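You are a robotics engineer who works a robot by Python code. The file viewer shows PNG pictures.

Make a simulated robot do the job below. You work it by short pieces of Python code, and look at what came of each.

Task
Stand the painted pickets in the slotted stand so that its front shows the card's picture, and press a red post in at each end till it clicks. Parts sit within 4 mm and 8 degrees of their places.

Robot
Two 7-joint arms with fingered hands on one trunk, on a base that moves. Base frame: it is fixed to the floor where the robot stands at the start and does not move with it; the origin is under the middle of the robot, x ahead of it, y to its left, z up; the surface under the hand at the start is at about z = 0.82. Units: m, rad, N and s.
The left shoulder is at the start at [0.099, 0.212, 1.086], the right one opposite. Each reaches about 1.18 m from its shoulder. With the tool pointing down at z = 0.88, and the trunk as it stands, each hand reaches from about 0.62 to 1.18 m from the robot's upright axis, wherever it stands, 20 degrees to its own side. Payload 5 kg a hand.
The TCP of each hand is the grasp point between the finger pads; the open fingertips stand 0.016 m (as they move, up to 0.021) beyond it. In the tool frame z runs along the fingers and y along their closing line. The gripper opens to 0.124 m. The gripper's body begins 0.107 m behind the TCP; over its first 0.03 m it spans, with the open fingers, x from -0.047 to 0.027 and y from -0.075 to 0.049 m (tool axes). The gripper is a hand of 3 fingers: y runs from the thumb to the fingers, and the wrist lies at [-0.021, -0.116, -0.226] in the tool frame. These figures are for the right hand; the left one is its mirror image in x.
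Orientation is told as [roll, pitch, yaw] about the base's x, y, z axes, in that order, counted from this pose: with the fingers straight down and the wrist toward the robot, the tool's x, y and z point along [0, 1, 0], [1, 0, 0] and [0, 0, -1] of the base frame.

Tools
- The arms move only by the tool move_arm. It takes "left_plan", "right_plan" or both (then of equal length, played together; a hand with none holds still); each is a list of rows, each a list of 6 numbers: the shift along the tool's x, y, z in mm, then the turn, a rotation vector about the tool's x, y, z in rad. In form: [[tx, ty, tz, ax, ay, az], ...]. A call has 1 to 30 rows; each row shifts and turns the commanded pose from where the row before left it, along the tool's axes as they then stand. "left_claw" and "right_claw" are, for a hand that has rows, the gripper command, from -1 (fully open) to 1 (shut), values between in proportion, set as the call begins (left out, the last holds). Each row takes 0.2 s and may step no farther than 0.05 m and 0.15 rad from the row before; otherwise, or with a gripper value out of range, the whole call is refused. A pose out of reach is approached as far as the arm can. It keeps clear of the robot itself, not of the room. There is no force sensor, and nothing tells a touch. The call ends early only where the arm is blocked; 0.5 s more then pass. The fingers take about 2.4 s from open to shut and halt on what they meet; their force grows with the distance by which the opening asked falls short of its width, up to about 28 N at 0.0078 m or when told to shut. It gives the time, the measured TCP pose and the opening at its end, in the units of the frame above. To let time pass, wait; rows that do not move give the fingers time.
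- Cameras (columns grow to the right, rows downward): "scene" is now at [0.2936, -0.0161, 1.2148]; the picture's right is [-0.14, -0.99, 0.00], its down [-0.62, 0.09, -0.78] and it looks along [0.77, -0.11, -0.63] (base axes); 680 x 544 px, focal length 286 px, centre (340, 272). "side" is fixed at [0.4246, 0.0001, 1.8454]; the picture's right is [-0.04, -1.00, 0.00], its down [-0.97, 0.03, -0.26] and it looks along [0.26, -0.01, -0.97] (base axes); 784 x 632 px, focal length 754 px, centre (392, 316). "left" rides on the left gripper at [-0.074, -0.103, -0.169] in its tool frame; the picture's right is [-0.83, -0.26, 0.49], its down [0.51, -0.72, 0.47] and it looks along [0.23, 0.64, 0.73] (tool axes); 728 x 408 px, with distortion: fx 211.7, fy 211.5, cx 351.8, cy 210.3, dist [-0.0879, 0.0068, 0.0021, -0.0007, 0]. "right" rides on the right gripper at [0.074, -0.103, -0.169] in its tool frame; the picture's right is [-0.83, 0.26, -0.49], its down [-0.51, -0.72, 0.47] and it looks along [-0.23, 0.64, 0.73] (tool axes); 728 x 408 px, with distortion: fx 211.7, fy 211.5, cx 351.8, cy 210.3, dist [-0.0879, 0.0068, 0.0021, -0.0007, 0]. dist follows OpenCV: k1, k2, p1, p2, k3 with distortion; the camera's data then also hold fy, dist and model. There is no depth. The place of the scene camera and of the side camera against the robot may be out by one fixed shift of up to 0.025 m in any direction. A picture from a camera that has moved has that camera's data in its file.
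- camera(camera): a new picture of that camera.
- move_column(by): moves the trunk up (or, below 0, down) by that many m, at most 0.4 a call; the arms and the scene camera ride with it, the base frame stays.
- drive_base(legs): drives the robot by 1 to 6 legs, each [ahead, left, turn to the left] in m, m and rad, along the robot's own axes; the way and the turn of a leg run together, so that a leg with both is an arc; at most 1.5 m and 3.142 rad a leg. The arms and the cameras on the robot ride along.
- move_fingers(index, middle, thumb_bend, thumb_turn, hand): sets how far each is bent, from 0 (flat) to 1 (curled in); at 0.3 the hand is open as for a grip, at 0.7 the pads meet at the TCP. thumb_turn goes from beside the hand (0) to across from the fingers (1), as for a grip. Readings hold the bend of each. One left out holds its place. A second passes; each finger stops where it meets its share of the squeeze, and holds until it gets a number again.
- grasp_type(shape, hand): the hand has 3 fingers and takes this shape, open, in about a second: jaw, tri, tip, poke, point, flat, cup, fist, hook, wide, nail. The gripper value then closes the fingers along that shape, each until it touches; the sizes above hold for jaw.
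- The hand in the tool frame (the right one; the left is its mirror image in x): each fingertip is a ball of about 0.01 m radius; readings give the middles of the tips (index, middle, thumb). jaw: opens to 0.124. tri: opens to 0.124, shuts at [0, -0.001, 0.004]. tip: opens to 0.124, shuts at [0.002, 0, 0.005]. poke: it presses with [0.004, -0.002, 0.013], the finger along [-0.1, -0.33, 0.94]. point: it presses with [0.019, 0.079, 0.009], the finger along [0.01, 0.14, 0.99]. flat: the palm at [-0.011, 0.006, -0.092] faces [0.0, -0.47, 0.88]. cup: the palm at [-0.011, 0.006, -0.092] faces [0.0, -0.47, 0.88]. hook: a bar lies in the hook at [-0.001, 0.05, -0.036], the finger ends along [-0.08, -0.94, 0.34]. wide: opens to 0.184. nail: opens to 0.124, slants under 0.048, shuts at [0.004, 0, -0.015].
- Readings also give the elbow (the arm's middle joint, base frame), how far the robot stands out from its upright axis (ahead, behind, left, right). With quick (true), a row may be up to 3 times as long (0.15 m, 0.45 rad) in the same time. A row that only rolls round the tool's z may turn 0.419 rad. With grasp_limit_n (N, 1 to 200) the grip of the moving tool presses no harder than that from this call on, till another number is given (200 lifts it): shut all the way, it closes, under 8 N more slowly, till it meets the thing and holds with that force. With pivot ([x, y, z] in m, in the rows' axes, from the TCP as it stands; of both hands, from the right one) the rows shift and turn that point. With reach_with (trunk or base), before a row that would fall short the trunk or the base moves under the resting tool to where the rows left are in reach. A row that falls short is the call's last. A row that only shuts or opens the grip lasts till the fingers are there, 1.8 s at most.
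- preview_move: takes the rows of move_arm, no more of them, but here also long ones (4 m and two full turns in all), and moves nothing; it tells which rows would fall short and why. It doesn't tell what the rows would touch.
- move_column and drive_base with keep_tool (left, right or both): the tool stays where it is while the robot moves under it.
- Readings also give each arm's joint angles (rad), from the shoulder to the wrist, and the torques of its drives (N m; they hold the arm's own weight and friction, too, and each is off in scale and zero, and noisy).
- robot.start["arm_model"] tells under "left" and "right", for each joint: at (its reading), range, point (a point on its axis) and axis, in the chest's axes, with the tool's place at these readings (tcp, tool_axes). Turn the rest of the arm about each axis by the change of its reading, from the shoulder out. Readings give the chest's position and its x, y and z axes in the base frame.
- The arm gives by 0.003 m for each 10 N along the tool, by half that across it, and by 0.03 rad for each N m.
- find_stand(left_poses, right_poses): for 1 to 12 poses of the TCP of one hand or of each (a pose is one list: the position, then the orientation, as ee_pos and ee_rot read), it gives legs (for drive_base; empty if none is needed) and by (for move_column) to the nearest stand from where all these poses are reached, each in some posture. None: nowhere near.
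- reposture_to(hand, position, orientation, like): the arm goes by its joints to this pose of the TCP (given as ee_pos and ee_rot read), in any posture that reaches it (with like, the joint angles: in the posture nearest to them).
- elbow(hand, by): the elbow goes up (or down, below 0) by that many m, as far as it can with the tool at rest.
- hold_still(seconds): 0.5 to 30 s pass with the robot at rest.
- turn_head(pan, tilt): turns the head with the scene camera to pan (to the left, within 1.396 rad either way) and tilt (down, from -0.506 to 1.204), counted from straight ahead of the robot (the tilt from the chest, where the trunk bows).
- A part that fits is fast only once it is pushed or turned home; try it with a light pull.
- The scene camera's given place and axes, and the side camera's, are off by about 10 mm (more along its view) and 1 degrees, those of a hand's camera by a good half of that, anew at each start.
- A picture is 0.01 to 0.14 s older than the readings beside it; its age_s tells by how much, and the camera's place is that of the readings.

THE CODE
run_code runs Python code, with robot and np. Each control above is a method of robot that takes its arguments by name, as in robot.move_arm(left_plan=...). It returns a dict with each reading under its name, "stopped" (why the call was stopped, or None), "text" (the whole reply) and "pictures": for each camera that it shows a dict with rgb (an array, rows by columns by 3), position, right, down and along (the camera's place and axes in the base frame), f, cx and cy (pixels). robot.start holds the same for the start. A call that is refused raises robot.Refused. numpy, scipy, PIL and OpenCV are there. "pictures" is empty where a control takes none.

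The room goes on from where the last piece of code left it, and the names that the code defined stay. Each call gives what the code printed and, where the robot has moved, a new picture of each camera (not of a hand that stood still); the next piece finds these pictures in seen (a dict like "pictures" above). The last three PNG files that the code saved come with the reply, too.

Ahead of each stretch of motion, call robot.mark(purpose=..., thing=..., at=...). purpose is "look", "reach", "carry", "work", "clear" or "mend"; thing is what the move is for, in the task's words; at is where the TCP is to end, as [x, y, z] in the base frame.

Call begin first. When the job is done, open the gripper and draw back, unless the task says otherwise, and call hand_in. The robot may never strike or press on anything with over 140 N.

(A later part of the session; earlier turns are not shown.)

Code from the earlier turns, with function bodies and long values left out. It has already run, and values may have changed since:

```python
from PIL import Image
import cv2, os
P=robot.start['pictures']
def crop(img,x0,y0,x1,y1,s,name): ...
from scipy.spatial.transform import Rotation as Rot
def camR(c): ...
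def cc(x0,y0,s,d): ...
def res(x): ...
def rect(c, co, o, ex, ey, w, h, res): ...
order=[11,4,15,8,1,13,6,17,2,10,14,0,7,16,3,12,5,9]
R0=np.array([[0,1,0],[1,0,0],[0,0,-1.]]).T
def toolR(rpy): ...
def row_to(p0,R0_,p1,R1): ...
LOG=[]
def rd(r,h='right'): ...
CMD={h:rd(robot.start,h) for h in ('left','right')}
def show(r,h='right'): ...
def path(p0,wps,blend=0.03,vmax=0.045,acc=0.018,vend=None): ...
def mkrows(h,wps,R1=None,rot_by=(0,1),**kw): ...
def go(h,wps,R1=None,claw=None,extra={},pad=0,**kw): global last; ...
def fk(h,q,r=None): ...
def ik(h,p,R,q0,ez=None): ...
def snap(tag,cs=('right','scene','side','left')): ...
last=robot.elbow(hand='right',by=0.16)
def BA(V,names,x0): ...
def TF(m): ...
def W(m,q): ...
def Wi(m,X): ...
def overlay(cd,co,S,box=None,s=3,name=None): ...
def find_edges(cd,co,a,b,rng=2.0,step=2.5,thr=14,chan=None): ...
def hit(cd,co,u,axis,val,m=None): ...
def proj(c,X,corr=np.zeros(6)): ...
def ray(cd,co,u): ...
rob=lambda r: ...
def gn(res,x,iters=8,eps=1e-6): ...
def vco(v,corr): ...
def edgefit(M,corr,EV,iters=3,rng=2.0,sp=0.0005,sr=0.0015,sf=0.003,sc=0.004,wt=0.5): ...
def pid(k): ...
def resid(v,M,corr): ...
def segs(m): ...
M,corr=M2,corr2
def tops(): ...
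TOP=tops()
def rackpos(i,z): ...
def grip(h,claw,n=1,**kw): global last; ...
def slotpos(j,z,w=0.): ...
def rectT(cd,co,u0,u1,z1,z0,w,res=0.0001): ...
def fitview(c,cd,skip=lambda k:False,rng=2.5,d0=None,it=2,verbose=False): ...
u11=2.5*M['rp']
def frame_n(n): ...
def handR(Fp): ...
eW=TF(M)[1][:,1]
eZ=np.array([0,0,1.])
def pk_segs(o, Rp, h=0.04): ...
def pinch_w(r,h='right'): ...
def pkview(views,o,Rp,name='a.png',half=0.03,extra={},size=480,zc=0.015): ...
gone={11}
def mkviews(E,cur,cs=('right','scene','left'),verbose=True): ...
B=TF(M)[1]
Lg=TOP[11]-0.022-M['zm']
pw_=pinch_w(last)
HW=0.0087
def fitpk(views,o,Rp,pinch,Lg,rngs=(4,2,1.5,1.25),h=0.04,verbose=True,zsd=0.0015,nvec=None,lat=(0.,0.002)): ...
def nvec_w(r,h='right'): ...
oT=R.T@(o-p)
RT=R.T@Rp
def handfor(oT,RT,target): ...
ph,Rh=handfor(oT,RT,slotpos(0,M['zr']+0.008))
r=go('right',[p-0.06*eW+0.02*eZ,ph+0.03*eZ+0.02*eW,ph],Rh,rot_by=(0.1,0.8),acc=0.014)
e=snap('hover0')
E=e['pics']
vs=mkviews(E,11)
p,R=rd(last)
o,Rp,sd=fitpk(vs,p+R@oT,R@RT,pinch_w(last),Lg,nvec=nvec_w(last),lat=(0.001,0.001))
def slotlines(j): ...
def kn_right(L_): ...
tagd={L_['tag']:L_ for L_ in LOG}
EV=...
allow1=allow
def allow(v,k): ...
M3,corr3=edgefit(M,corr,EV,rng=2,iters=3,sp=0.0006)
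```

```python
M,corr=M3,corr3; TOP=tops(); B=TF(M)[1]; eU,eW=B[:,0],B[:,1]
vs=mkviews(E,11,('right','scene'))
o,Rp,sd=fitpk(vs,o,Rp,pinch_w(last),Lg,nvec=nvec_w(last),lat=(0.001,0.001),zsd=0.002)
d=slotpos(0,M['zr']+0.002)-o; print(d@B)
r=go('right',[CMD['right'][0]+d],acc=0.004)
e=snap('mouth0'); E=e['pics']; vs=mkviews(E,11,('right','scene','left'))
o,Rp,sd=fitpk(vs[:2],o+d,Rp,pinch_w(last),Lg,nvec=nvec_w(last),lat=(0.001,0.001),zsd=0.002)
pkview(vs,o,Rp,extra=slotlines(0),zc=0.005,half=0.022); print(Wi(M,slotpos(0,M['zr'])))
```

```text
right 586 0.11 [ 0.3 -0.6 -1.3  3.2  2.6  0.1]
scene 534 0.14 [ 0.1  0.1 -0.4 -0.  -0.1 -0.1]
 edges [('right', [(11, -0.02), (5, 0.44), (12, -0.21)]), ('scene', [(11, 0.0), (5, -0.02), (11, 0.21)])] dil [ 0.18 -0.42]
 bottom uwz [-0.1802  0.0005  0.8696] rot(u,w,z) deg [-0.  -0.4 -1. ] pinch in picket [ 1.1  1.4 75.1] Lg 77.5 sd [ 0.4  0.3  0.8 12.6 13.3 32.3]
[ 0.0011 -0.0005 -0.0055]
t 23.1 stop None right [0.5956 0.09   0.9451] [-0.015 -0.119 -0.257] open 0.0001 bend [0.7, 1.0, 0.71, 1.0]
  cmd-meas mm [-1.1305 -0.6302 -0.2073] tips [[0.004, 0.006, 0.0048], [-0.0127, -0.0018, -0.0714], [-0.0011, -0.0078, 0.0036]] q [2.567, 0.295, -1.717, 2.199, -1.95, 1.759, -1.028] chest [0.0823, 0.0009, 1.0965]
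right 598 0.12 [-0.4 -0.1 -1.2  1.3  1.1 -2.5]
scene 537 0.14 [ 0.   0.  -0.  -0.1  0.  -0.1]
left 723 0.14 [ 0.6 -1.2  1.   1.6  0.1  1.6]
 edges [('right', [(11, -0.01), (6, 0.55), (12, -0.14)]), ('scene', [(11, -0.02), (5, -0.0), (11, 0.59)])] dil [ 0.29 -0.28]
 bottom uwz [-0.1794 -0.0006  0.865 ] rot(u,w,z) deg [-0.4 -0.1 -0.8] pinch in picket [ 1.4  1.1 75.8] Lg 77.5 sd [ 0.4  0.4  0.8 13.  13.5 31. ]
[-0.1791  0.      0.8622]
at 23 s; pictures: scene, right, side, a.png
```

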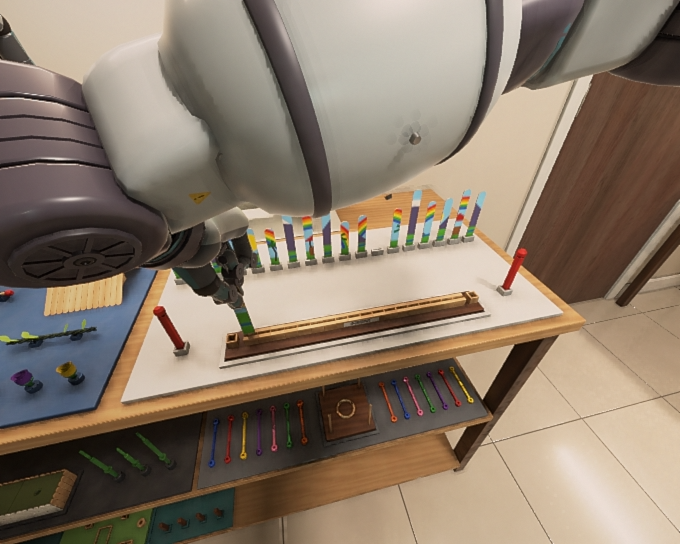

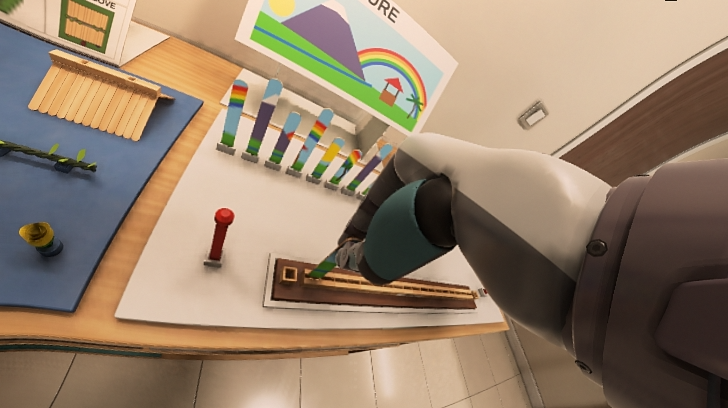

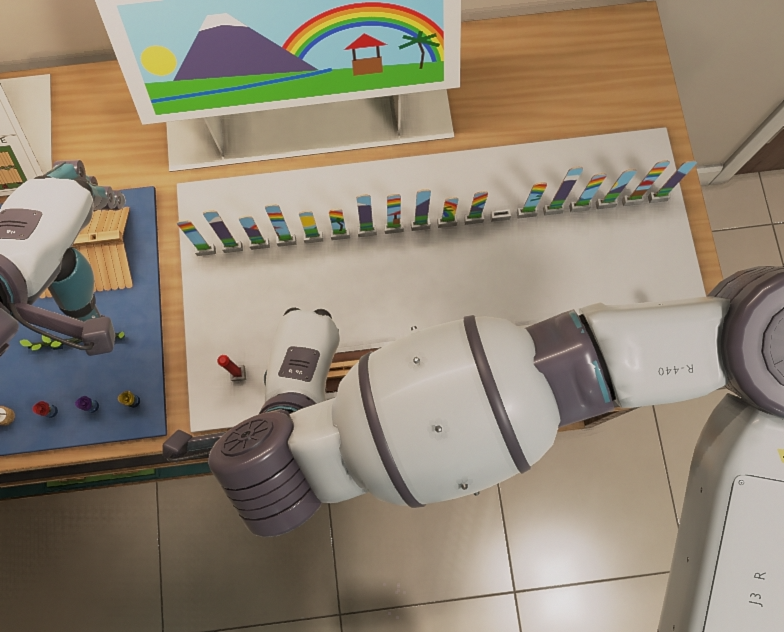

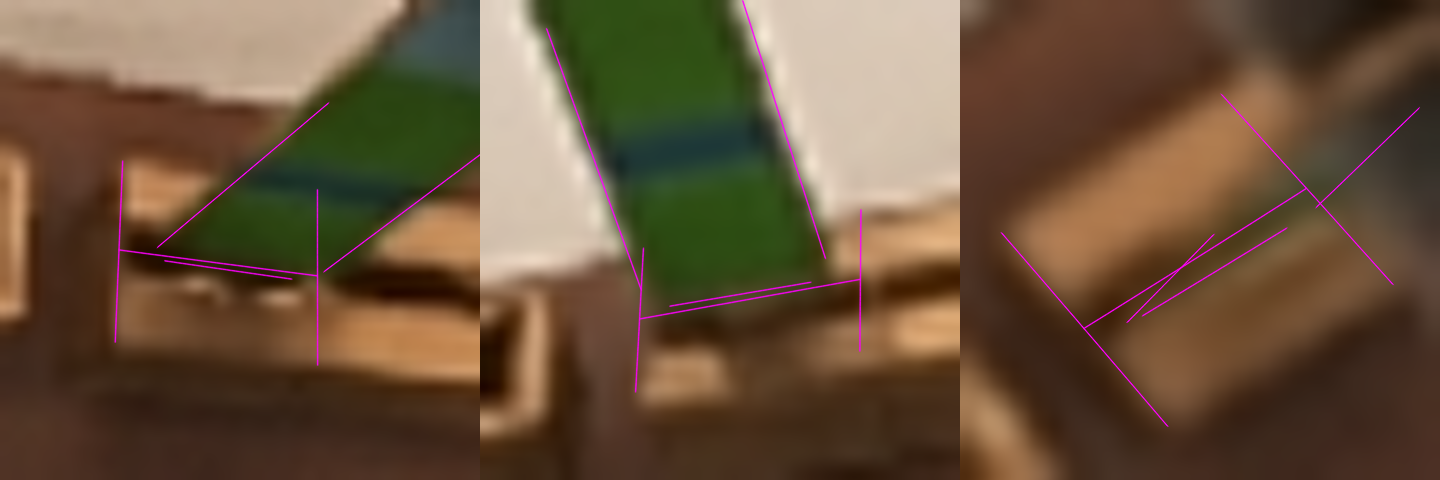

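```python
p,R=rd(last); oT=R.T@(o-p); RT=R.T@Rp
r=go('right',[CMD['right'][0]+0.0003*eU+0.0003*eW-0.016*eZ],acc=0.002,vmax=0.004); print(r['right_joint torques'],tagd['hover0']['r']['right_joint torques'])
e=snap('in0'); E=e['pics']; vs=mkviews(E,11,('right','scene','left')); p,R=rd(last)
pkview(vs,p+R@oT,R@RT,extra=slotlines(0),zc=0.02,half=0.03)
```

```text
t 24.5 stop None right [0.5975 0.089  0.9303] [-0.016 -0.121 -0.254] open 0.0001 bend [0.7, 1.0, 0.71, 1.0]
  cmd-meas mm [-2.708   0.0942 -1.4073] tips [[0.004, 0.006, 0.0048], [-0.0127, -0.0018, -0.0714], [0.0, -0.0085, 0.003]] q [2.55, 0.291, -1.738, 2.204, -1.976, 1.754, -1.016] chest [0.0824, 0.0009, 1.0965]
[33.37, 0.09, 16.83, -5.04, -1.06, 0.71, -0.12] [33.1, -0.44, 17.48, -5.52, -1.17, 0.68, -0.1]
right 600 0.11 [-0.9 -0.5 -0.8  1.7  0.9 -1.8]
scene 487 0.14 [-0.   0.1 -0.2  0.1 -0.  -0.2]
left 729 0.14 [ 0.5 -1.1  0.9  1.6  0.1  1.5]
at 24 s; pictures: scene, right, side, a.png
```

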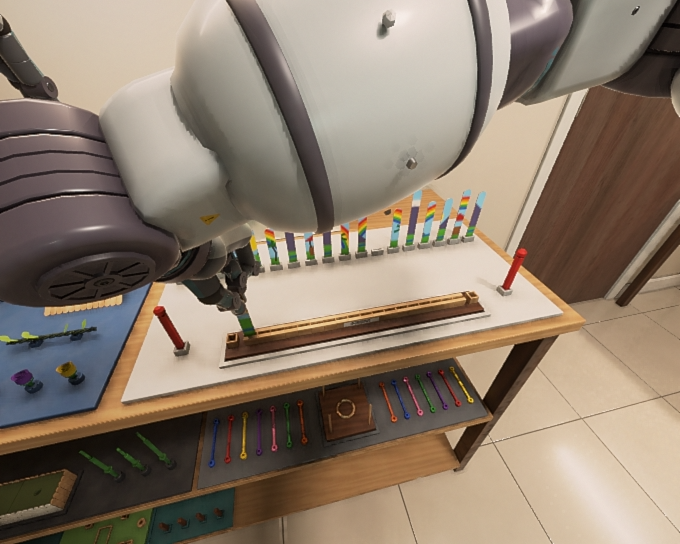

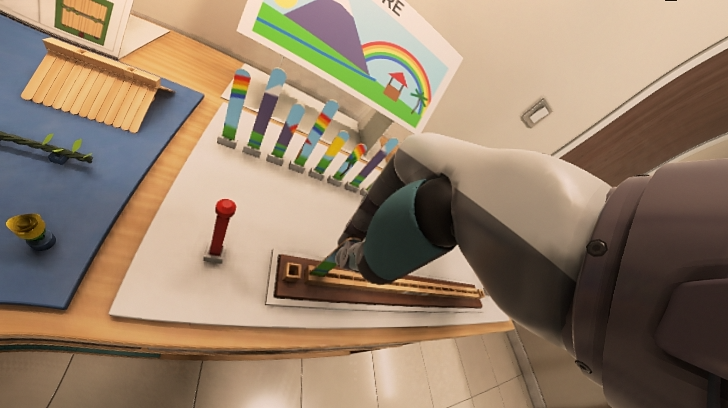

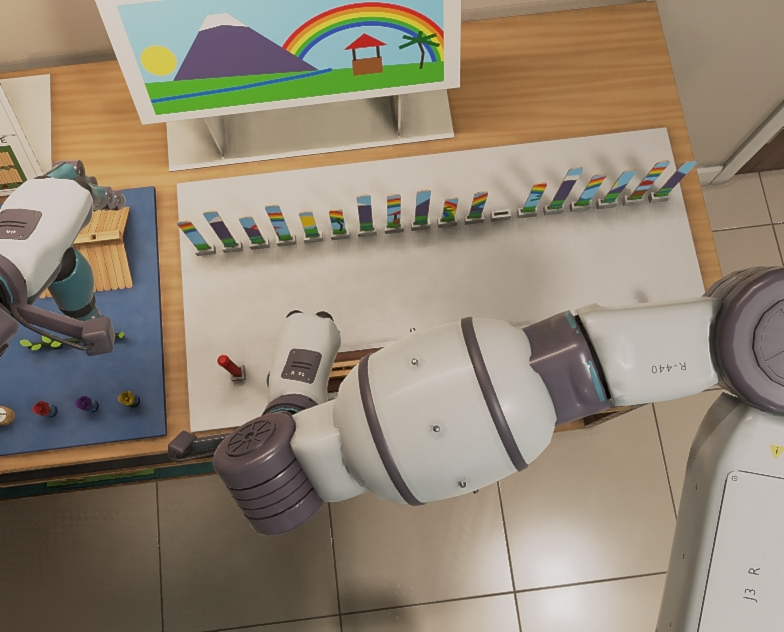

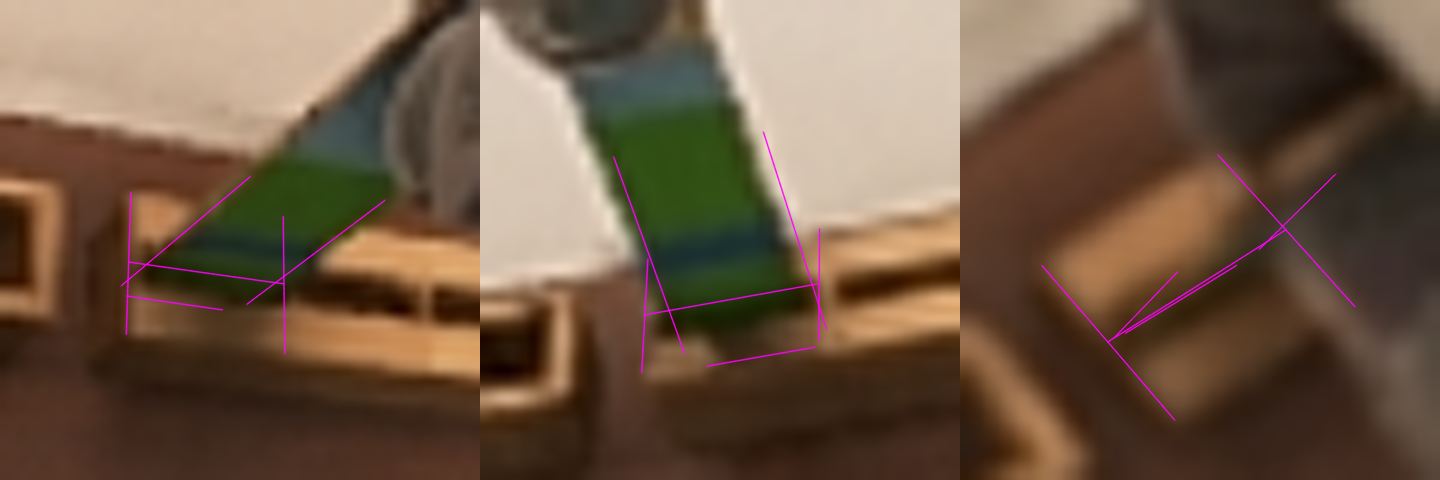

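```python
print('pinch line in tool',oT+RT[:,2]*0.0758,'normal',RT[:,1],'up',RT[:,2])
OT0,RT0=oT.copy(),RT.copy()
r=go('right',[CMD['right'][0]-0.0015*eW-0.003*eZ],acc=0.004)
robot.mark(purpose='clear',thing='picket in slot 1',at=CMD['right'][0].tolist())
r=grip('right',0.64)
e=snap('rel0'); E=e['pics']; vs=mkviews(E,11,('right','scene'))
def stand_view(E,name,j0=-1,j1=18,c='scene',v=None,res=0.0003):
    v=v or fitview(c,E[c],lambda k:pid(k) in gone); pt=2*M['rl']/18
    im=rectT(v['cd'],vco(v,corr),(j0-9)*pt,(j1-8)*pt,M['zb']+0.16,M['zb']-0.005,-0.001,res); 
    if name: Image.fromarray(im).save(name)
    return im
a=stand_view(E,None,-1,2,v=vs[1],res=0.0002); b=rectT(P['scene'],vco(EV[1],corr),u11-0.02,u11+0.02,M['zm']+0.16,M['zm']-0.005,M['rw'],0.0002)
Image.fromarray(np.hstack([a,b])).save('a.png')
```

```text
pinch line in tool [ 0.0025 -0.0024  0.004 ] normal [0.3174 0.9413 0.1154] up [-0.0115  0.1255 -0.992 ]
t 25.3 stop None right [0.5938 0.0896 0.9268] [-0.016 -0.121 -0.254] open 0.0001 bend [0.7, 1.0, 0.71, 1.0]
  cmd-meas mm [-0.5034 -0.6233 -0.9073] tips [[0.004, 0.006, 0.0048], [-0.0127, -0.0018, -0.0714], [0.0, -0.0085, 0.003]] q [2.546, 0.288, -1.751, 2.208, -1.983, 1.747, -1.004] chest [0.0822, -0.0008, 1.1006]
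t 26.7 stop None right [0.5939 0.0897 0.9268] [-0.014 -0.119 -0.254] open 0.0248 bend [0.62, 0.96, 0.62, 1.0]
  cmd-meas mm [-0.6034 -0.7233 -0.9073] tips [[0.002, 0.021, 0.0059], [-0.0128, -0.0041, -0.0621], [-0.0002, -0.0218, 0.0026]] q [2.546, 0.288, -1.749, 2.208, -1.981, 1.749, -1.004] chest [0.0825, -0.0008, 1.1005]
right 572 0.13 [-0.4 -0.9 -0.9  1.3  1.3 -1.5]
scene 481 0.16 [-0.1 -0.   0.1 -0.   0.1  0.1]
at 27 s; pictures: scene, right, side, a.png
```

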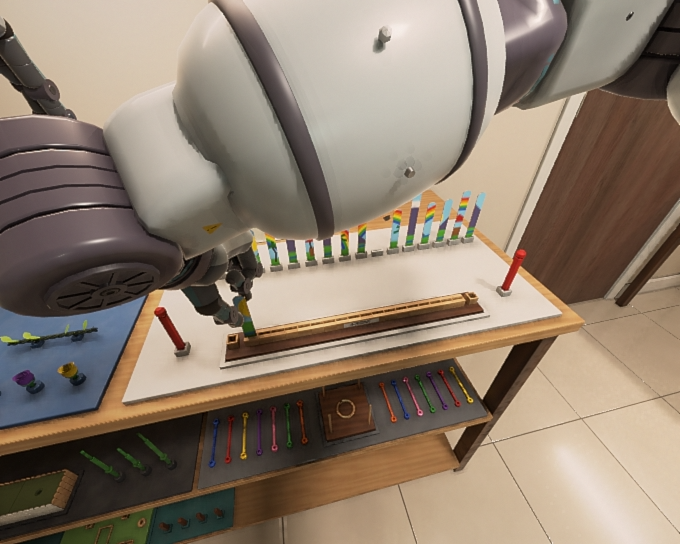

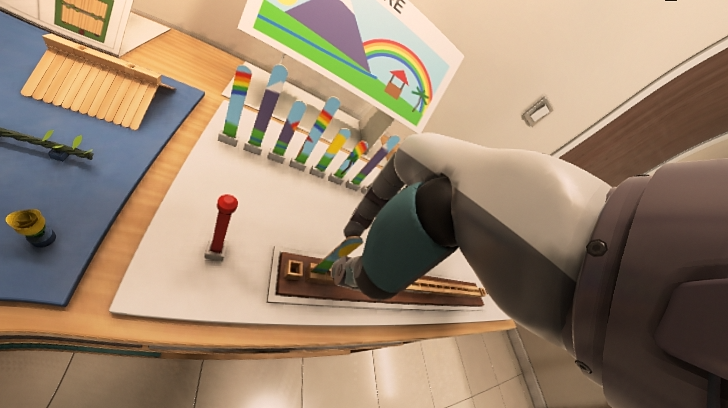

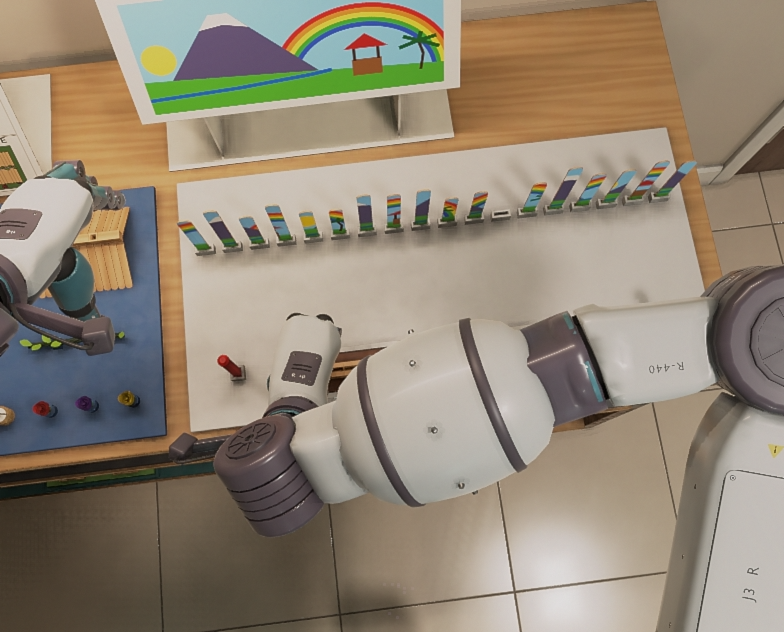

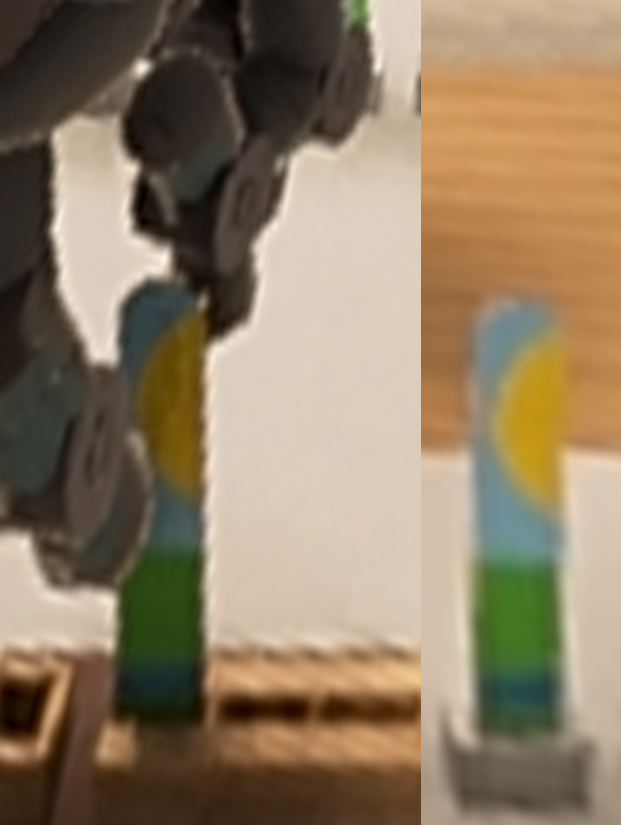

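```python
placed={0:11}; ZSEAT=M['zr']-0.016
LEN=TOP-M['zm']-0.0015
FP=frame_n([0.295,0.95,0.108]); RG=handR(FP); PINCH=np.array([0.0020,-0.0024,0.004]); DEP=0.022; OPEN=0.64
BIAS_R=np.array([-0.0008,0.0004,-0.0005]); BIAS_S=np.array([-0.0012,-0.0004,0.])
def z_stand(): return max([ZSEAT+LEN[i] for i in placed.values()]+[0.9])+0.028
def z_rack(i): return max(TOP[k] for k in range(18) if (k not in gone or k==i) and abs(k-i)<=2)+0.028
def seen_pose(v,r,h='right'):
    # TCP pose as the hand camera sees it against the model
    cd=v['cd']; Rc=camR(cd); d=v['d']; dR=Rc@Rot.from_rotvec(d[3:]).as_matrix()@Rc.T
    p,R=rd(r,h); pc=cd['position']+Rc@corr[h][:3]
    return pc+Rc@d[:3]+dR@(p-pc),dR@R
def reach(j,left_to=None):
    global last,cur
    i=order[j]; tgt=rackpos(i,TOP[i]-DEP)-RG@PINCH+BIAS_R; p=CMD['right'][0]
    z1=max(z_stand(),p[2]); z2=z_rack(i)
    robot.mark(purpose='reach',thing=f'picket for slot {j+1}',at=tgt.tolist())
    a=np.r_[p[:2],z1+0.008]; b=np.r_[tgt[:2],z2+0.008]; wps=[a,b,tgt]
    if abs(z1-z2)>0.015:
        d=b-a; wps=[a,np.r_[(a+0.35*d)[:2],a[2]],b,tgt] if z1>z2 else [a,np.r_[(a+0.6*d)[:2],b[2]],b,tgt]
    rows,end=mkrows('right',wps,RG,rot_by=(0.25,0.75),blend=0.022,acc=0.014); a=dict(right_plan=rows,right_claw=OPEN)
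    if left_to is not None:
        rl,el=mkrows('left',[left_to],acc=0.02); a['left_plan']=rl+[[0.]*6]*(len(rows)-len(rl)); CMD['left']=el
    last=robot.move_arm(**a); CMD['right']=end
    e=snap(f'pre{j}',('right',)); v=fitview('right',e['pics']['right'],lambda k:pid(k) in gone or pid(k) in(i+1,i+2,i+3))
    p,R=seen_pose(v,last); err=(rackpos(i,TOP[i]-DEP)-(p+R@PINCH))@B
    print(f'reach {j}: t',last['time'],last['stopped'],'picket-pinch uwz mm',(err*1000).round(1),'cmd-meas',((CMD['right'][0]-rd(last)[0])*1000).round(1),'view d',(v['d']*1000).round(1),'elbow',last['right_elbow'],'open',last['right_opening'])
    return err,v
lt=np.array([0.66,0.50,1.134]); print(robot.preview_move(left_plan=[row_to(*CMD['left'],lt,CMD['left'][1])])['text'])
err,v=reach(1,lt); show(last,'left'); print(last['left_elbow'])
overlay(v['cd'],vco(v,corr),{k:s_ for k,s_ in segs(M).items() if k in('p3l','p3r','p4l','p4r')},(270,190,390,310),5,'a.png');
```

```text
every row is in reach
left fingertips at the last pose, as now bent (base frame): [[0.731, 0.491, 1.13], [0.731, 0.516, 1.129], [0.588, 0.5, 1.132]]
reach 1: t 29.3 None picket-pinch uwz mm [ 1.3 -1.7  2.5] cmd-meas [-1.4 -0.6  0.3] view d [-1.8  0.1  1.7  0.   2.3 -2.8] elbow [0.5511, -0.3284, 1.1985] open 0.025
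t 29.3 stop None left [0.6625 0.5    1.1353] [-0.001  0.001  0.002] open 0.1234 bend [0.3, 0.3, 0.3, 0.97]
  cmd-meas mm [-2.5  0.  -1.3] tips [[-0.0091, 0.0715, 0.0035], [0.0166, 0.071, 0.0048], [-0.0001, -0.0727, 0.002]] q [1.948, 1.328, -0.634, 1.855, 1.403, -1.672, 0.424] chest [0.0829, 0.001, 1.0986]
[0.2377, 0.6702, 1.0786]
at 29 s; pictures: scene, right, left, side, a.png
```

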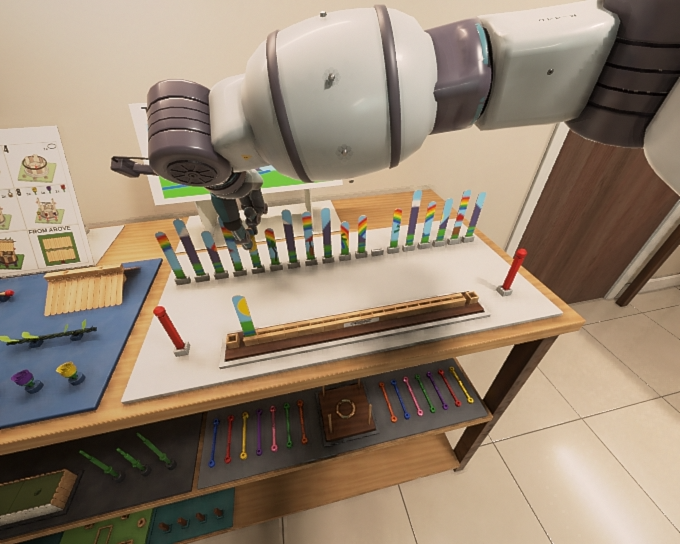

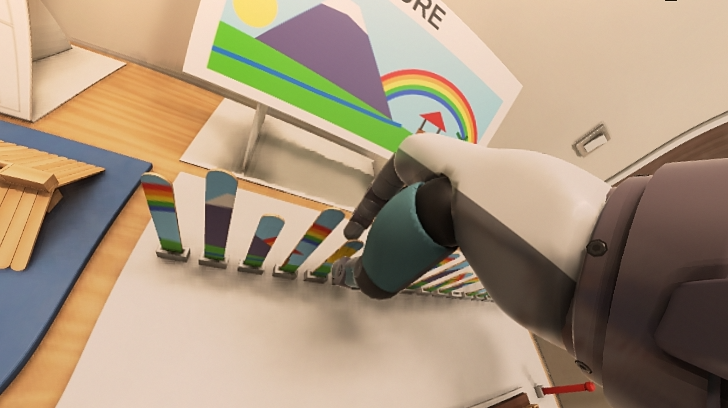

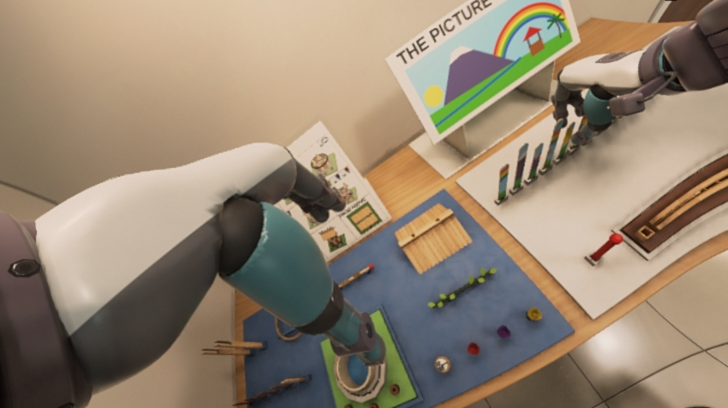

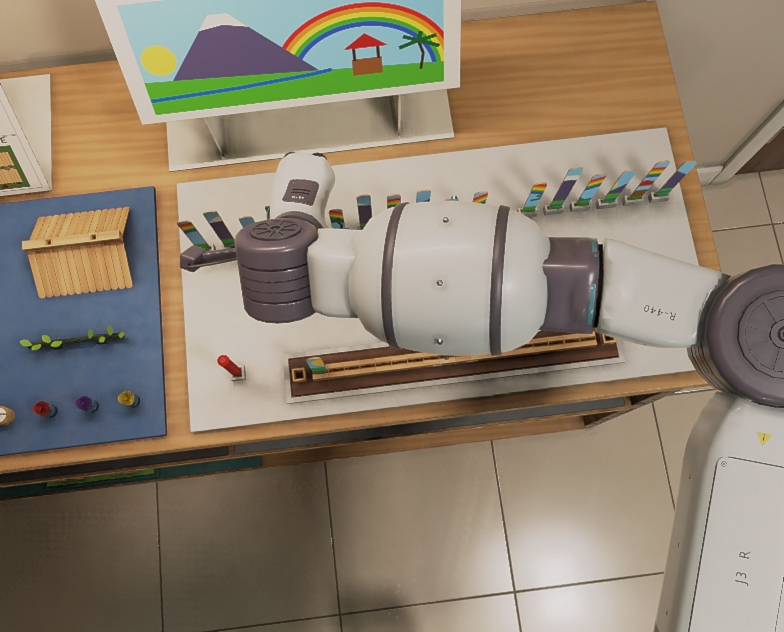

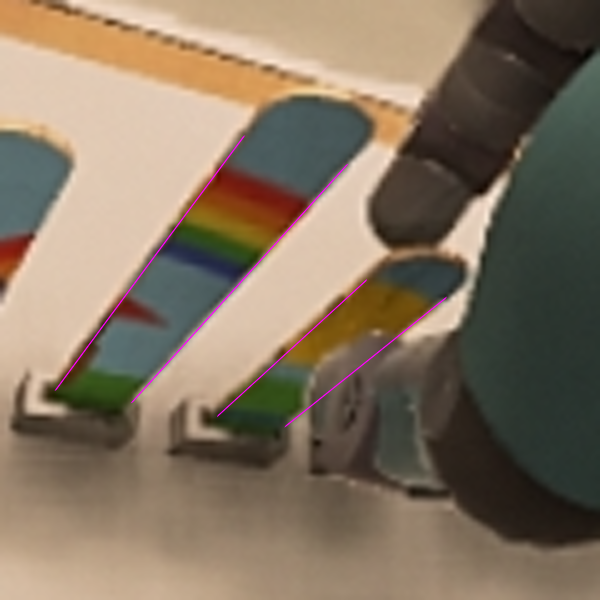

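```python
EV.append(dict(c='right',cd=v['cd'],kn={},skip=lambda k:pid(k)>=5 or k[0] in 'rb' or k in('mR','p4r'),d=v['d']))
M3,corr3=edgefit(M,corr,EV,rng=2,iters=2,sp=0.0008,sr=0.002)
M,corr=M3,corr3; TOP=tops(); B=TF(M)[1]; eU,eW=B[:,0],B[:,1]; LEN=TOP-M['zm']-0.0015; ZSEAT=M['zr']-0.016
v=EV[-1]; p,R=seen_pose(v,last); err=(rackpos(4,TOP[4]-DEP)-(p+R@PINCH))@B; print(err*1000)
```

```text
side 810 0.13 [-0.  -0.   0.  -0.4 -0.   0.1] []
scene 813 0.15 [ 0.1  0.1  0.1 -0.  -0.1  0.1] []
left 638 0.11 [-0.1 -0.1  0.2 -0.1  0.2  0.2] []
right 711 0.1 [ 0.1 -0.5  1.  -0.4  1.3 -0.3] []
right 701 0.11 [-0.2 -0.4  0.7 -0.3 -0.9  1.5] [('i', [0.15, 0.25])]
scene 828 0.15 [-0.1  0.1  0.1 -0.1 -0.2 -0. ] [('i', [0.36, 0.2]), ('th', [-0.31, 0.03])]
right 606 0.14 [ 1.2  0.7 -1.1 -1.4 -2.5 -0.4] [('i', [-0.01, -0.23])]
scene 771 0.14 [ 0.  -0.3  0.3 -0.   0.1  0.2] [('th', [-0.36, -0.14])]
right 454 0.17 [-0.8  0.5 -0.  -1.8 -1.7  1.1] []
right 569 0.1 [ 1.  -0.6 -1.7  2.7  2.5  0.4] []
scene 497 0.15 [ 0.   0.1 -0.5  0.1 -0.1 -0.1] []
right 419 0.12 [-1.2  0.5  1.2  0.5  1.5 -2.5] []
{'x0': 0.6085, 'y0': -0.0865, 'yaw': 0.0801, 'zm': 0.8319, 'mul': -0.3598, 'mur': 0.3605, 'mwf': 0.3036, 'cu': -0.1607, 'cw': 0.3458, 'cz': 0.9547, 'ct': 0.4492, 'cW': 0.3776, 'cH': 0.1497, 'cyaw': 0.0061, 'ru': 0.0001, 'rw': 0.1928, 'rp': 0.038, 'pw': 0.0087, 'zr': 0.8623, 'rl': 0.1894, 'rhw': 0.0091, 'zb': 0.8428, 'bl': 0.2208, 'bw': 0.0264, 'sl': 0.206, 'sh': 0.009, 'zs': 0.858, 'a1': -0.7869, 'a2': -0.5798, 'a3': -0.2229, 'a4': 0.1097, 'a5': 0.3163, 'a6': 0.2656, 'pt': 0.0021}
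side [ -1.1  -1.2   2.7 -22.1  -1.2   7.1  -0.2  -0.1  -0.2]
scene [ -0.2  -0.6  -3.8  -3.3 -13.5  13.9  -3.4  -0.1   0.4]
left [-3.7 -5.   9.6 -1.5  3.8  3.9 -0.4 -2.6 -3. ]
right [  5.    3.    1.2 -11.8   4.2  -2.9  -4.6  -2.3  -1.2]
sd mm {'x0': np.float64(0.87), 'y0': np.float64(0.65), 'yaw': np.float64(1.92), 'zm': np.float64(0.8)}
[ 1.3448 -1.6343  2.2956]
at 29 s; pictures: none, as the robot has not moved
```

```python
INH=dict(RT=RT0.copy(),pin=OT0+RT0[:,2]*0.0758); ST={}
def close(j,err):
    global last
    d=B@np.where(np.abs(err)>0.0009,err,0)*np.array([1,1,0.])
    if np.abs(err[:2]).max()>0.0012:
        rows,end=mkrows('right',[CMD['right'][0]+d]); last=robot.move_arm(right_plan=rows+[[0.]*6]*6,right_claw=1.0); CMD['right']=end
    else: last=robot.move_arm(right_plan=[[0.]*6],right_claw=1.0)
    t=np.array(last['right_fingertips']); i=order[j]
    ST['Lg']=LEN[i]-DEP-err[2]
    print(f'close {j}: t',last['time'],last['stopped'],'tips',(t[[0,2]]*1000).round(1).tolist(),'dist',round(np.linalg.norm(t[0]-t[2])*1000,1))
def measure(j,tag,o,Rp,verbose=False):
    e=snap(f'{tag}{j}',('right','scene')); vs=mkviews(e['pics'],None,('right','scene'),verbose=False)
    p,R=seen_pose(vs[0],last); t=np.array(last['right_fingertips']); n=R@(t[0]-t[2])
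    o,Rp,sd=fitpk(vs,o,Rp,p+R@((t[0]+t[2])/2),ST['Lg'],nvec=n/np.linalg.norm(n),lat=(0.,0.002),zsd=0.0015,verbose=verbose,h=0.036,rngs=(6,3,1.5,1.25) if tag=='hover' else (2.5,1.5,1.25))
    ST.update(o=o,Rp=Rp,vs=vs,oT=R.T@(o-p),RT=R.T@Rp)
    off=(o-slotpos(j,M['zr']))@B
    print(f'{tag} {j}: t',last['time'],last['stopped'],'foot uwz mm',(off*1000).round(1),'rot deg',np.degrees(Rot.from_matrix(B.T@Rp).as_rotvec()).round(1),'sd',(sd[:3]*1000).round(1),'cmd-meas',((CMD['right'][0]-rd(last)[0])*1000).round(1),'n',((t[0]-t[2])*1000).round(1),'elb z',last['right_elbow'][2])
    return off
def mv(rows,end,**kw):
    global last
    last=robot.move_arm(right_plan=rows,**kw); CMD['right']=end
def carry(j,hz=0.008,du=0.003):
    i=order[j]; gone.add(i); RT=INH['RT']; oT=INH['pin']-RT[:,2]*ST['Lg']
    ph,Rh=handfor(oT,RT,slotpos(j,M['zr']+hz)+du*eU); ph=ph+BIAS_S; p,R=CMD['right']
    robot.mark(purpose='carry',thing=f'picket for slot {j+1}',at=(ph-(hz+0.015)*eZ-du*eU).tolist())
    zn=max([ZSEAT+LEN[placed[k]] for k in placed if abs(k-j)<=3]+[0])+0.026
    zc=max(zn,ph[2]+0.012); zl=max(p[2]+0.05,z_rack(i)-0.012)
    pre=[[float(x) for x in row_to(p,R,p+eZ*dz,R)] for dz in(0.0015,0.004)]; CMD['right']=(p+eZ*0.0055,R)
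    a=np.r_[p[:2],zl]; b=np.r_[(p-0.05*eW)[:2],max(zl,(zl+zc)/2)]; c=np.r_[(ph+0.065*eW)[:2],zc]; d=np.r_[ph[:2],zc+0.004]
    rows,end=mkrows('right',[a,b,c,d,ph],Rh,rot_by=(0.2,0.8),blend=0.02,acc=0.012)
    mv(pre+rows,end); p,R=rd(last)
    return measure(j,'hover',p+R@oT,R@RT,verbose=True)
close(1,err); off=carry(1)
pkview(ST['vs'],ST['o'],ST['Rp'],extra=slotlines(1),zc=0.012,half=0.028,size=420)
```

```text
close 1: t 31.2 None tips [[4.0, 7.0, 5.7], [0.1, -8.8, 3.1]] dist 16.5
 edges [('right', [(10, 0.02), (5, 0.44), (10, -0.13)]), ('scene', [(10, 0.16), (5, -0.3), (9, 0.37)])] dil [-0.16 -0.24]
 bottom uwz [-0.1525  0.      0.8715] rot(u,w,z) deg [-1.8  0.6 -4.2] pinch in picket [ 0.1  0.1 81.9] Lg 82.1 sd [ 0.4  0.4  0.9 19.2 13.7 32.8]
hover 1: t 34.0 None foot uwz mm [5.3 0.  9.2] rot deg [-1.8  0.6 -4.2] sd [0.4 0.4 0.9] cmd-meas [-1.3  0.8  0.4] n [ 4.3 15.9  3.9] elb z 1.2478
at 34 s; pictures: scene, right, side, a.png
```

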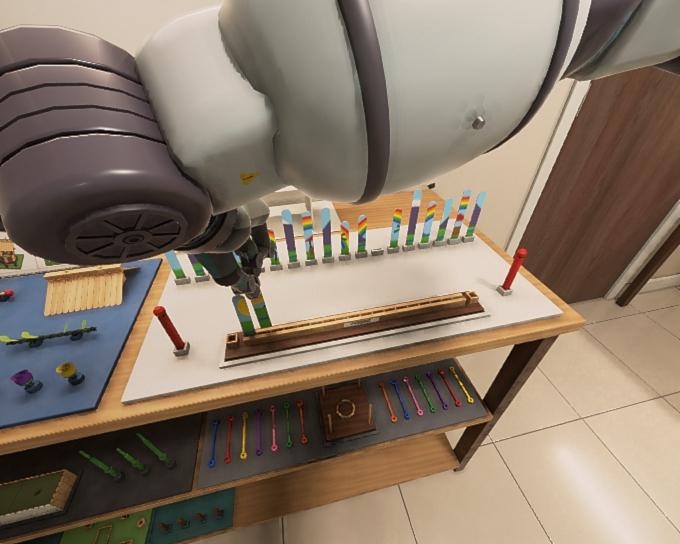

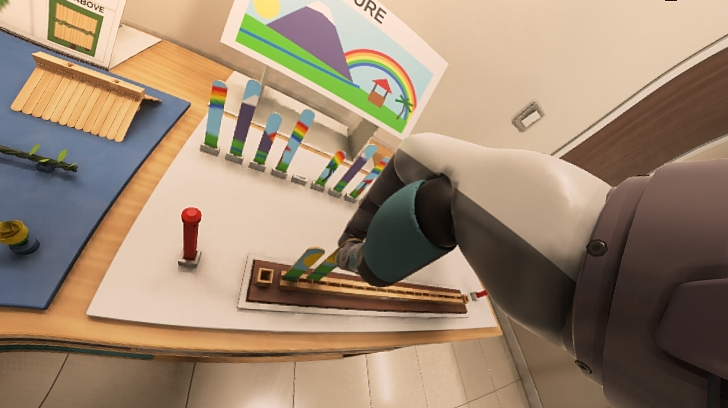

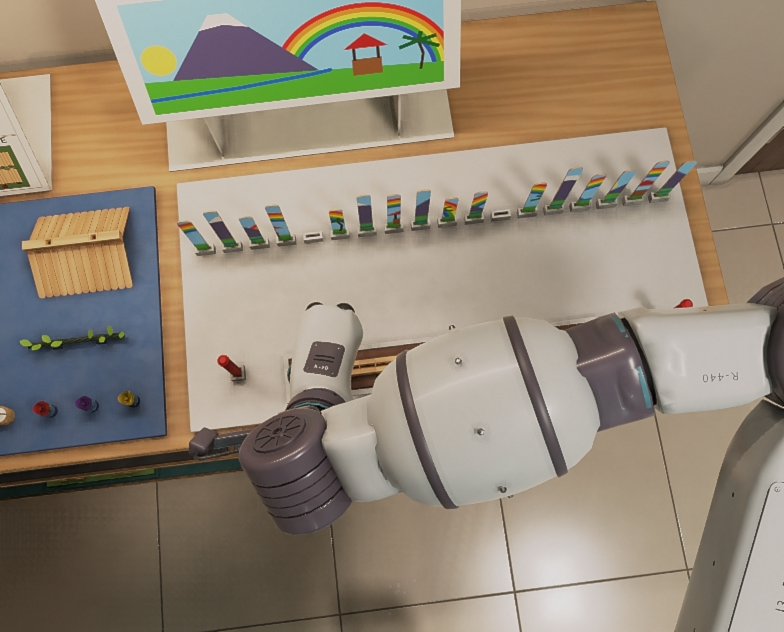

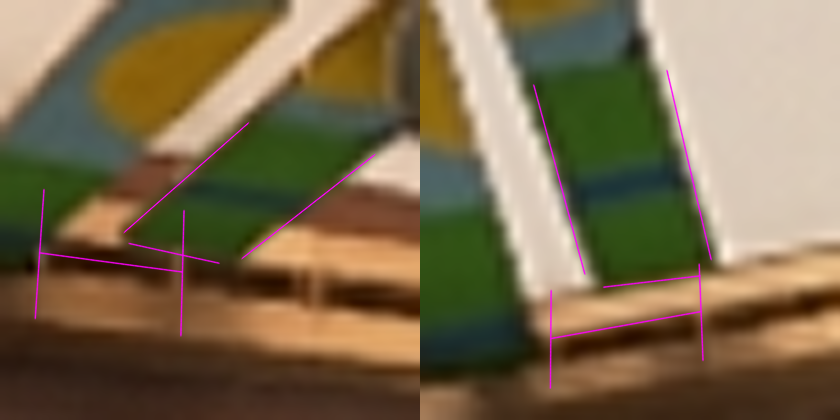

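```python
def fitpk(views,o,Rp,pinch,Lg,rngs=(4,2,1.5,1.25),h=0.036,verbose=True,zsd=0.0015,nvec=None,lat=(0.,0.002),chan=(1,-0.5,0),Rn=None):
    x=np.zeros(6+len(views)); Rp0=Rp.copy(); o0=o.copy(); Rn=Rp0 if Rn is None else Rn
    pose=lambda x:(o0+x[:3],Rot.from_rotvec(x[3:6]).as_matrix()@Rp0)
    for rng in rngs:
        S=pk_segs(*pose(x),h); D=[]
        for v in views:
            rows=[(k,)+e for k,(a,b) in enumerate(S) for e in find_edges(v['cd'],vco(v,corr),a,b,rng,step=1.5 if k!=1 else 1.0,thr=9,chan=chan if rng<1.9 else (1,-1,0))]
            D.append([np.array(q) for q in zip(*rows)] if rows else None)
        def res(x,split=False):
            o,Rp=pose(x); S=np.array(pk_segs(o,Rp,h)); r=[]
            for j,(v,d) in enumerate(zip(views,D)):
                if d is None: r.append(np.zeros(0)); continue
                k,t,u,n,g=d; r.append(((proj(v['cd'],S[k,0]+t[:,None]*(S[k,1]-S[k,0]),vco(v,corr))-u)*n).sum(1)+x[6+j]*100)
            if split: return r
            q=Rp.T@(pinch-o); pr=[[(q[0]-lat[0])/lat[1],q[1]/0.001,(q[2]-Lg)/zsd],Rot.from_matrix(Rp@Rn.T).as_rotvec()/0.08,x[6:]*100/0.4]
            if nvec is not None: pr.append((Rp.T@nvec)[[0,2]]/0.08)
            return np.concatenate([v.get('wt',0.6)*rob(a/(0.4 if rng<2 else 1.5)) for v,a in zip(views,r)]+pr)
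        x,H=gn(res,x)
    o,Rp=pose(x); B=TF(M)[1]
    info=[(v['c'],[(int((d[0]==k).sum()),round(float(np.median(a[d[0]==k])),2) if (d[0]==k).any() else None) for k in range(3)]) for v,a,d in zip(views,res(x,True),D) if d is not None]
    sd=np.sqrt(np.diag(np.linalg.inv(H)))[:6]; ST['info']=info
    if verbose: print('  edges',info,'dil',(x[6:]*100).round(2),'pinch in picket',(Rp.T@(pinch-o)*1000).round(1),'Lg',round(Lg*1000,1))
    return o,Rp,sd
vs=ST['vs']; p,R=seen_pose(vs[0],last); t=np.array(last['right_fingertips'])
for ch in [(1,-1,0),(1,-0.5,0),(1,0,0)]:
    o,Rp,sd=fitpk(vs,ST['o'],ST['Rp'],p+R@((t[0]+t[2])/2),ST['Lg'],nvec=nvec_w(last),chan=ch,rngs=(1.5,1.25,1.25),Rn=R@RT0)
    print(ch,((o-slotpos(1,M['zr']))@B*1000).round(1),np.degrees(Rot.from_matrix(B.T@Rp).as_rotvec()).round(1),(sd*1000).round(1))
```

```text
edges [('right', [(10, 0.01), (9, 0.27), (10, -0.15)]), ('scene', [(10, 0.13), (8, -0.26), (8, 0.41)])] dil [-0.11 -0.2 ] pinch in picket [ 0.2  0.6 82.2] Lg 82.1
(1, -1, 0) [5.5 0.4 8.9] [-1.2  0.5 -3.3] [ 0.4  0.4  0.8 18.6 13.5 36.9]
  edges [('right', [(10, -0.04), (7, 0.61), (10, -0.24)]), ('scene', [(10, -0.04), (8, -0.27), (10, 0.22)])] dil [-0.02  0.1 ] pinch in picket [ 1.8  0.5 82.2] Lg 82.1
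(1, -0.5, 0) [5.7 0.4 8.8] [-1.3 -0.8 -4.1] [ 0.4  0.4  0.8 17.8 14.  41.7]
  edges [('right', [(10, -0.06), (4, 0.94), (10, -0.19)]), ('scene', [(10, -0.03), (8, -0.14), (10, 0.12)])] dil [0.11 0.07] pinch in picket [ 2.   0.3 82.5] Lg 82.1
(1, 0, 0) [5.6 0.3 8.5] [-1.5 -0.8 -3.4] [ 0.5  0.4  0.8 18.1 14.3 44.3]
at 34 s; pictures: none, as the robot has not moved
```

```python
def measure(j,tag,o,Rp,verbose=False):
    e=snap(f'{tag}{j}',('right','scene')); vs=mkviews(e['pics'],None,('right','scene'),verbose=False)
    p,R=seen_pose(vs[0],last); t=np.array(last['right_fingertips']); n=R@(t[0]-t[2])
    o,Rp,sd=fitpk(vs,o,Rp,p+R@((t[0]+t[2])/2),ST['Lg'],nvec=n/np.linalg.norm(n),verbose=verbose,rngs=(6,3,1.5,1.25) if tag=='hover' else (2.5,1.5,1.25),Rn=Rp)
    ST.update(o=o,Rp=Rp,vs=vs,oT=R.T@(o-p),RT=R.T@Rp,sd=sd)
    off=(o-slotpos(j,M['zr']))@B; ST['rot']=np.degrees(Rot.from_matrix(B.T@Rp).as_rotvec()); ST['off']=off
    print(f'{tag} {j}: t',last['time'],last['stopped'],'foot uwz mm',(off*1000).round(1),'rot deg',ST['rot'].round(1),'sd',(sd[:3]*1000).round(1),'cmd-meas',((CMD['right'][0]-rd(last)[0])*1000).round(1),'elb z',last['right_elbow'][2])
    return off
def mouth(j,hz=0.0028,gain=0.85):
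    o,Rp=ST['o'],ST['Rp']; dR=Rot.from_rotvec(gain*Rot.from_matrix(B@Rp.T).as_rotvec()).as_matrix()
    p,R=CMD['right']; tg=slotpos(j,M['zr']+hz); p1=tg+dR@(p-o); drop=p[2]-p1[2]
    rows,end=mkrows('right',[p1+eZ*max(0.0,drop*0.62),p1],dR@R,rot_by=(0,0.55),blend=0.002,acc=0.003)
    mv(rows,end); return measure(j,'mouth',tg,dR@Rp)
def insert(j):
    off=ST['off']; p,R=CMD['right']; c=-(off[0]*eU+off[1]*eW)*0.7; dz=off[2]+0.015
    pts=[p+c-eZ*0.001,p+c-eZ*(off[2]+0.001),p+c-eZ*(off[2]+0.006),p+c-eZ*(off[2]+0.0115),p+c-eZ*dz]
    rows=[[float(x) for x in row_to(a,R,b,R)] for a,b in zip([p]+pts,pts)]
    p0=rd(last)[0]; mv(rows,(pts[-1],R))
    e=snap(f'in{j}',('right','scene')); vs=mkviews(e['pics'],None,('right','scene'),verbose=False); p,R=seen_pose(vs[0],last)
    o=p+R@ST['oT']; Rp=R@ST['RT']; ST.update(vin=vs,oin=o,Rin=Rp)
    # slip check: the picket's face in the hand camera before and after, 20 to 45 mm over its foot
    def face(v,o,Rp): return rect(v['cd'],vco(v,corr),o-Rp[:,1]*0.001-Rp[:,0]*0.0075+Rp[:,2]*0.058,Rp[:,0],-Rp[:,2],0.015,0.04,0.00025).astype(np.float32)
    out=[]
    for k in(1,):
        a=face(ST['vs'][k],ST['o'],ST['Rp']); b=face(vs[k],o,Rp); ch=lambda x:(x/x.sum(2,keepdims=True)).mean(1)
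        a,b=ch(a),ch(b); n=len(a); sc=[np.abs(a[max(s_,0):n+min(s_,0)]-b[max(-s_,0):n+min(-s_,0)]).mean() for s_ in range(-60,61)]
        out.append((np.argmin(sc)-60)*0.25)
    foot=(o-slotpos(j,M['zr']))@B
    print(f'in {j}: t',last['time'],last['stopped'],'foot uwz mm',(foot*1000).round(1),'slip up mm',out,'cmd-meas',((CMD['right'][0]-rd(last)[0])*1000).round(1))
    return foot,out[0]
def release(j):
    global last
    robot.mark(purpose='clear',thing=f'picket in slot {j+1}',at=CMD['right'][0].tolist())
    last=robot.move_arm(right_plan=[[0.]*6],right_claw=OPEN); placed[j]=order[j]
    print(f'release {j}: t',last['time'],'open',last['right_opening'])
ST.update(o=o,Rp=Rp)
off=mouth(1)
pkview(ST['vs'],ST['o'],ST['Rp'],extra=slotlines(1),zc=0.012,half=0.028,size=420)
if abs(off[0])<0.0013 and abs(off[1])<0.0011 and abs(ST['rot'][2])<4:
    foot,slip=insert(1); pkview(ST['vin'],ST['oin'],ST['Rin'],'b.png',extra=slotlines(1),zc=0.03,half=0.035,size=420)
    if abs(slip)<2.5 and foot[2]<-0.012: release(1)
```

```text
mouth 1: t 35.1 None foot uwz mm [-1.3 -0.9  3.1] rot deg [-0.9  0.5 -0.1] sd [0.5 0.5 0.9] cmd-meas [-0.5  1.2 -0.2] elb z 1.2485
in 1: t 36.5 None foot uwz mm [ -3.5  -1.4 -13.2] slip up mm [np.float64(-1.25)] cmd-meas [-0.2 -1.6 -1.5]
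release 1: t 38.2 open 0.0241
at 38 s; pictures: scene, right, side, a.png, b.png
```

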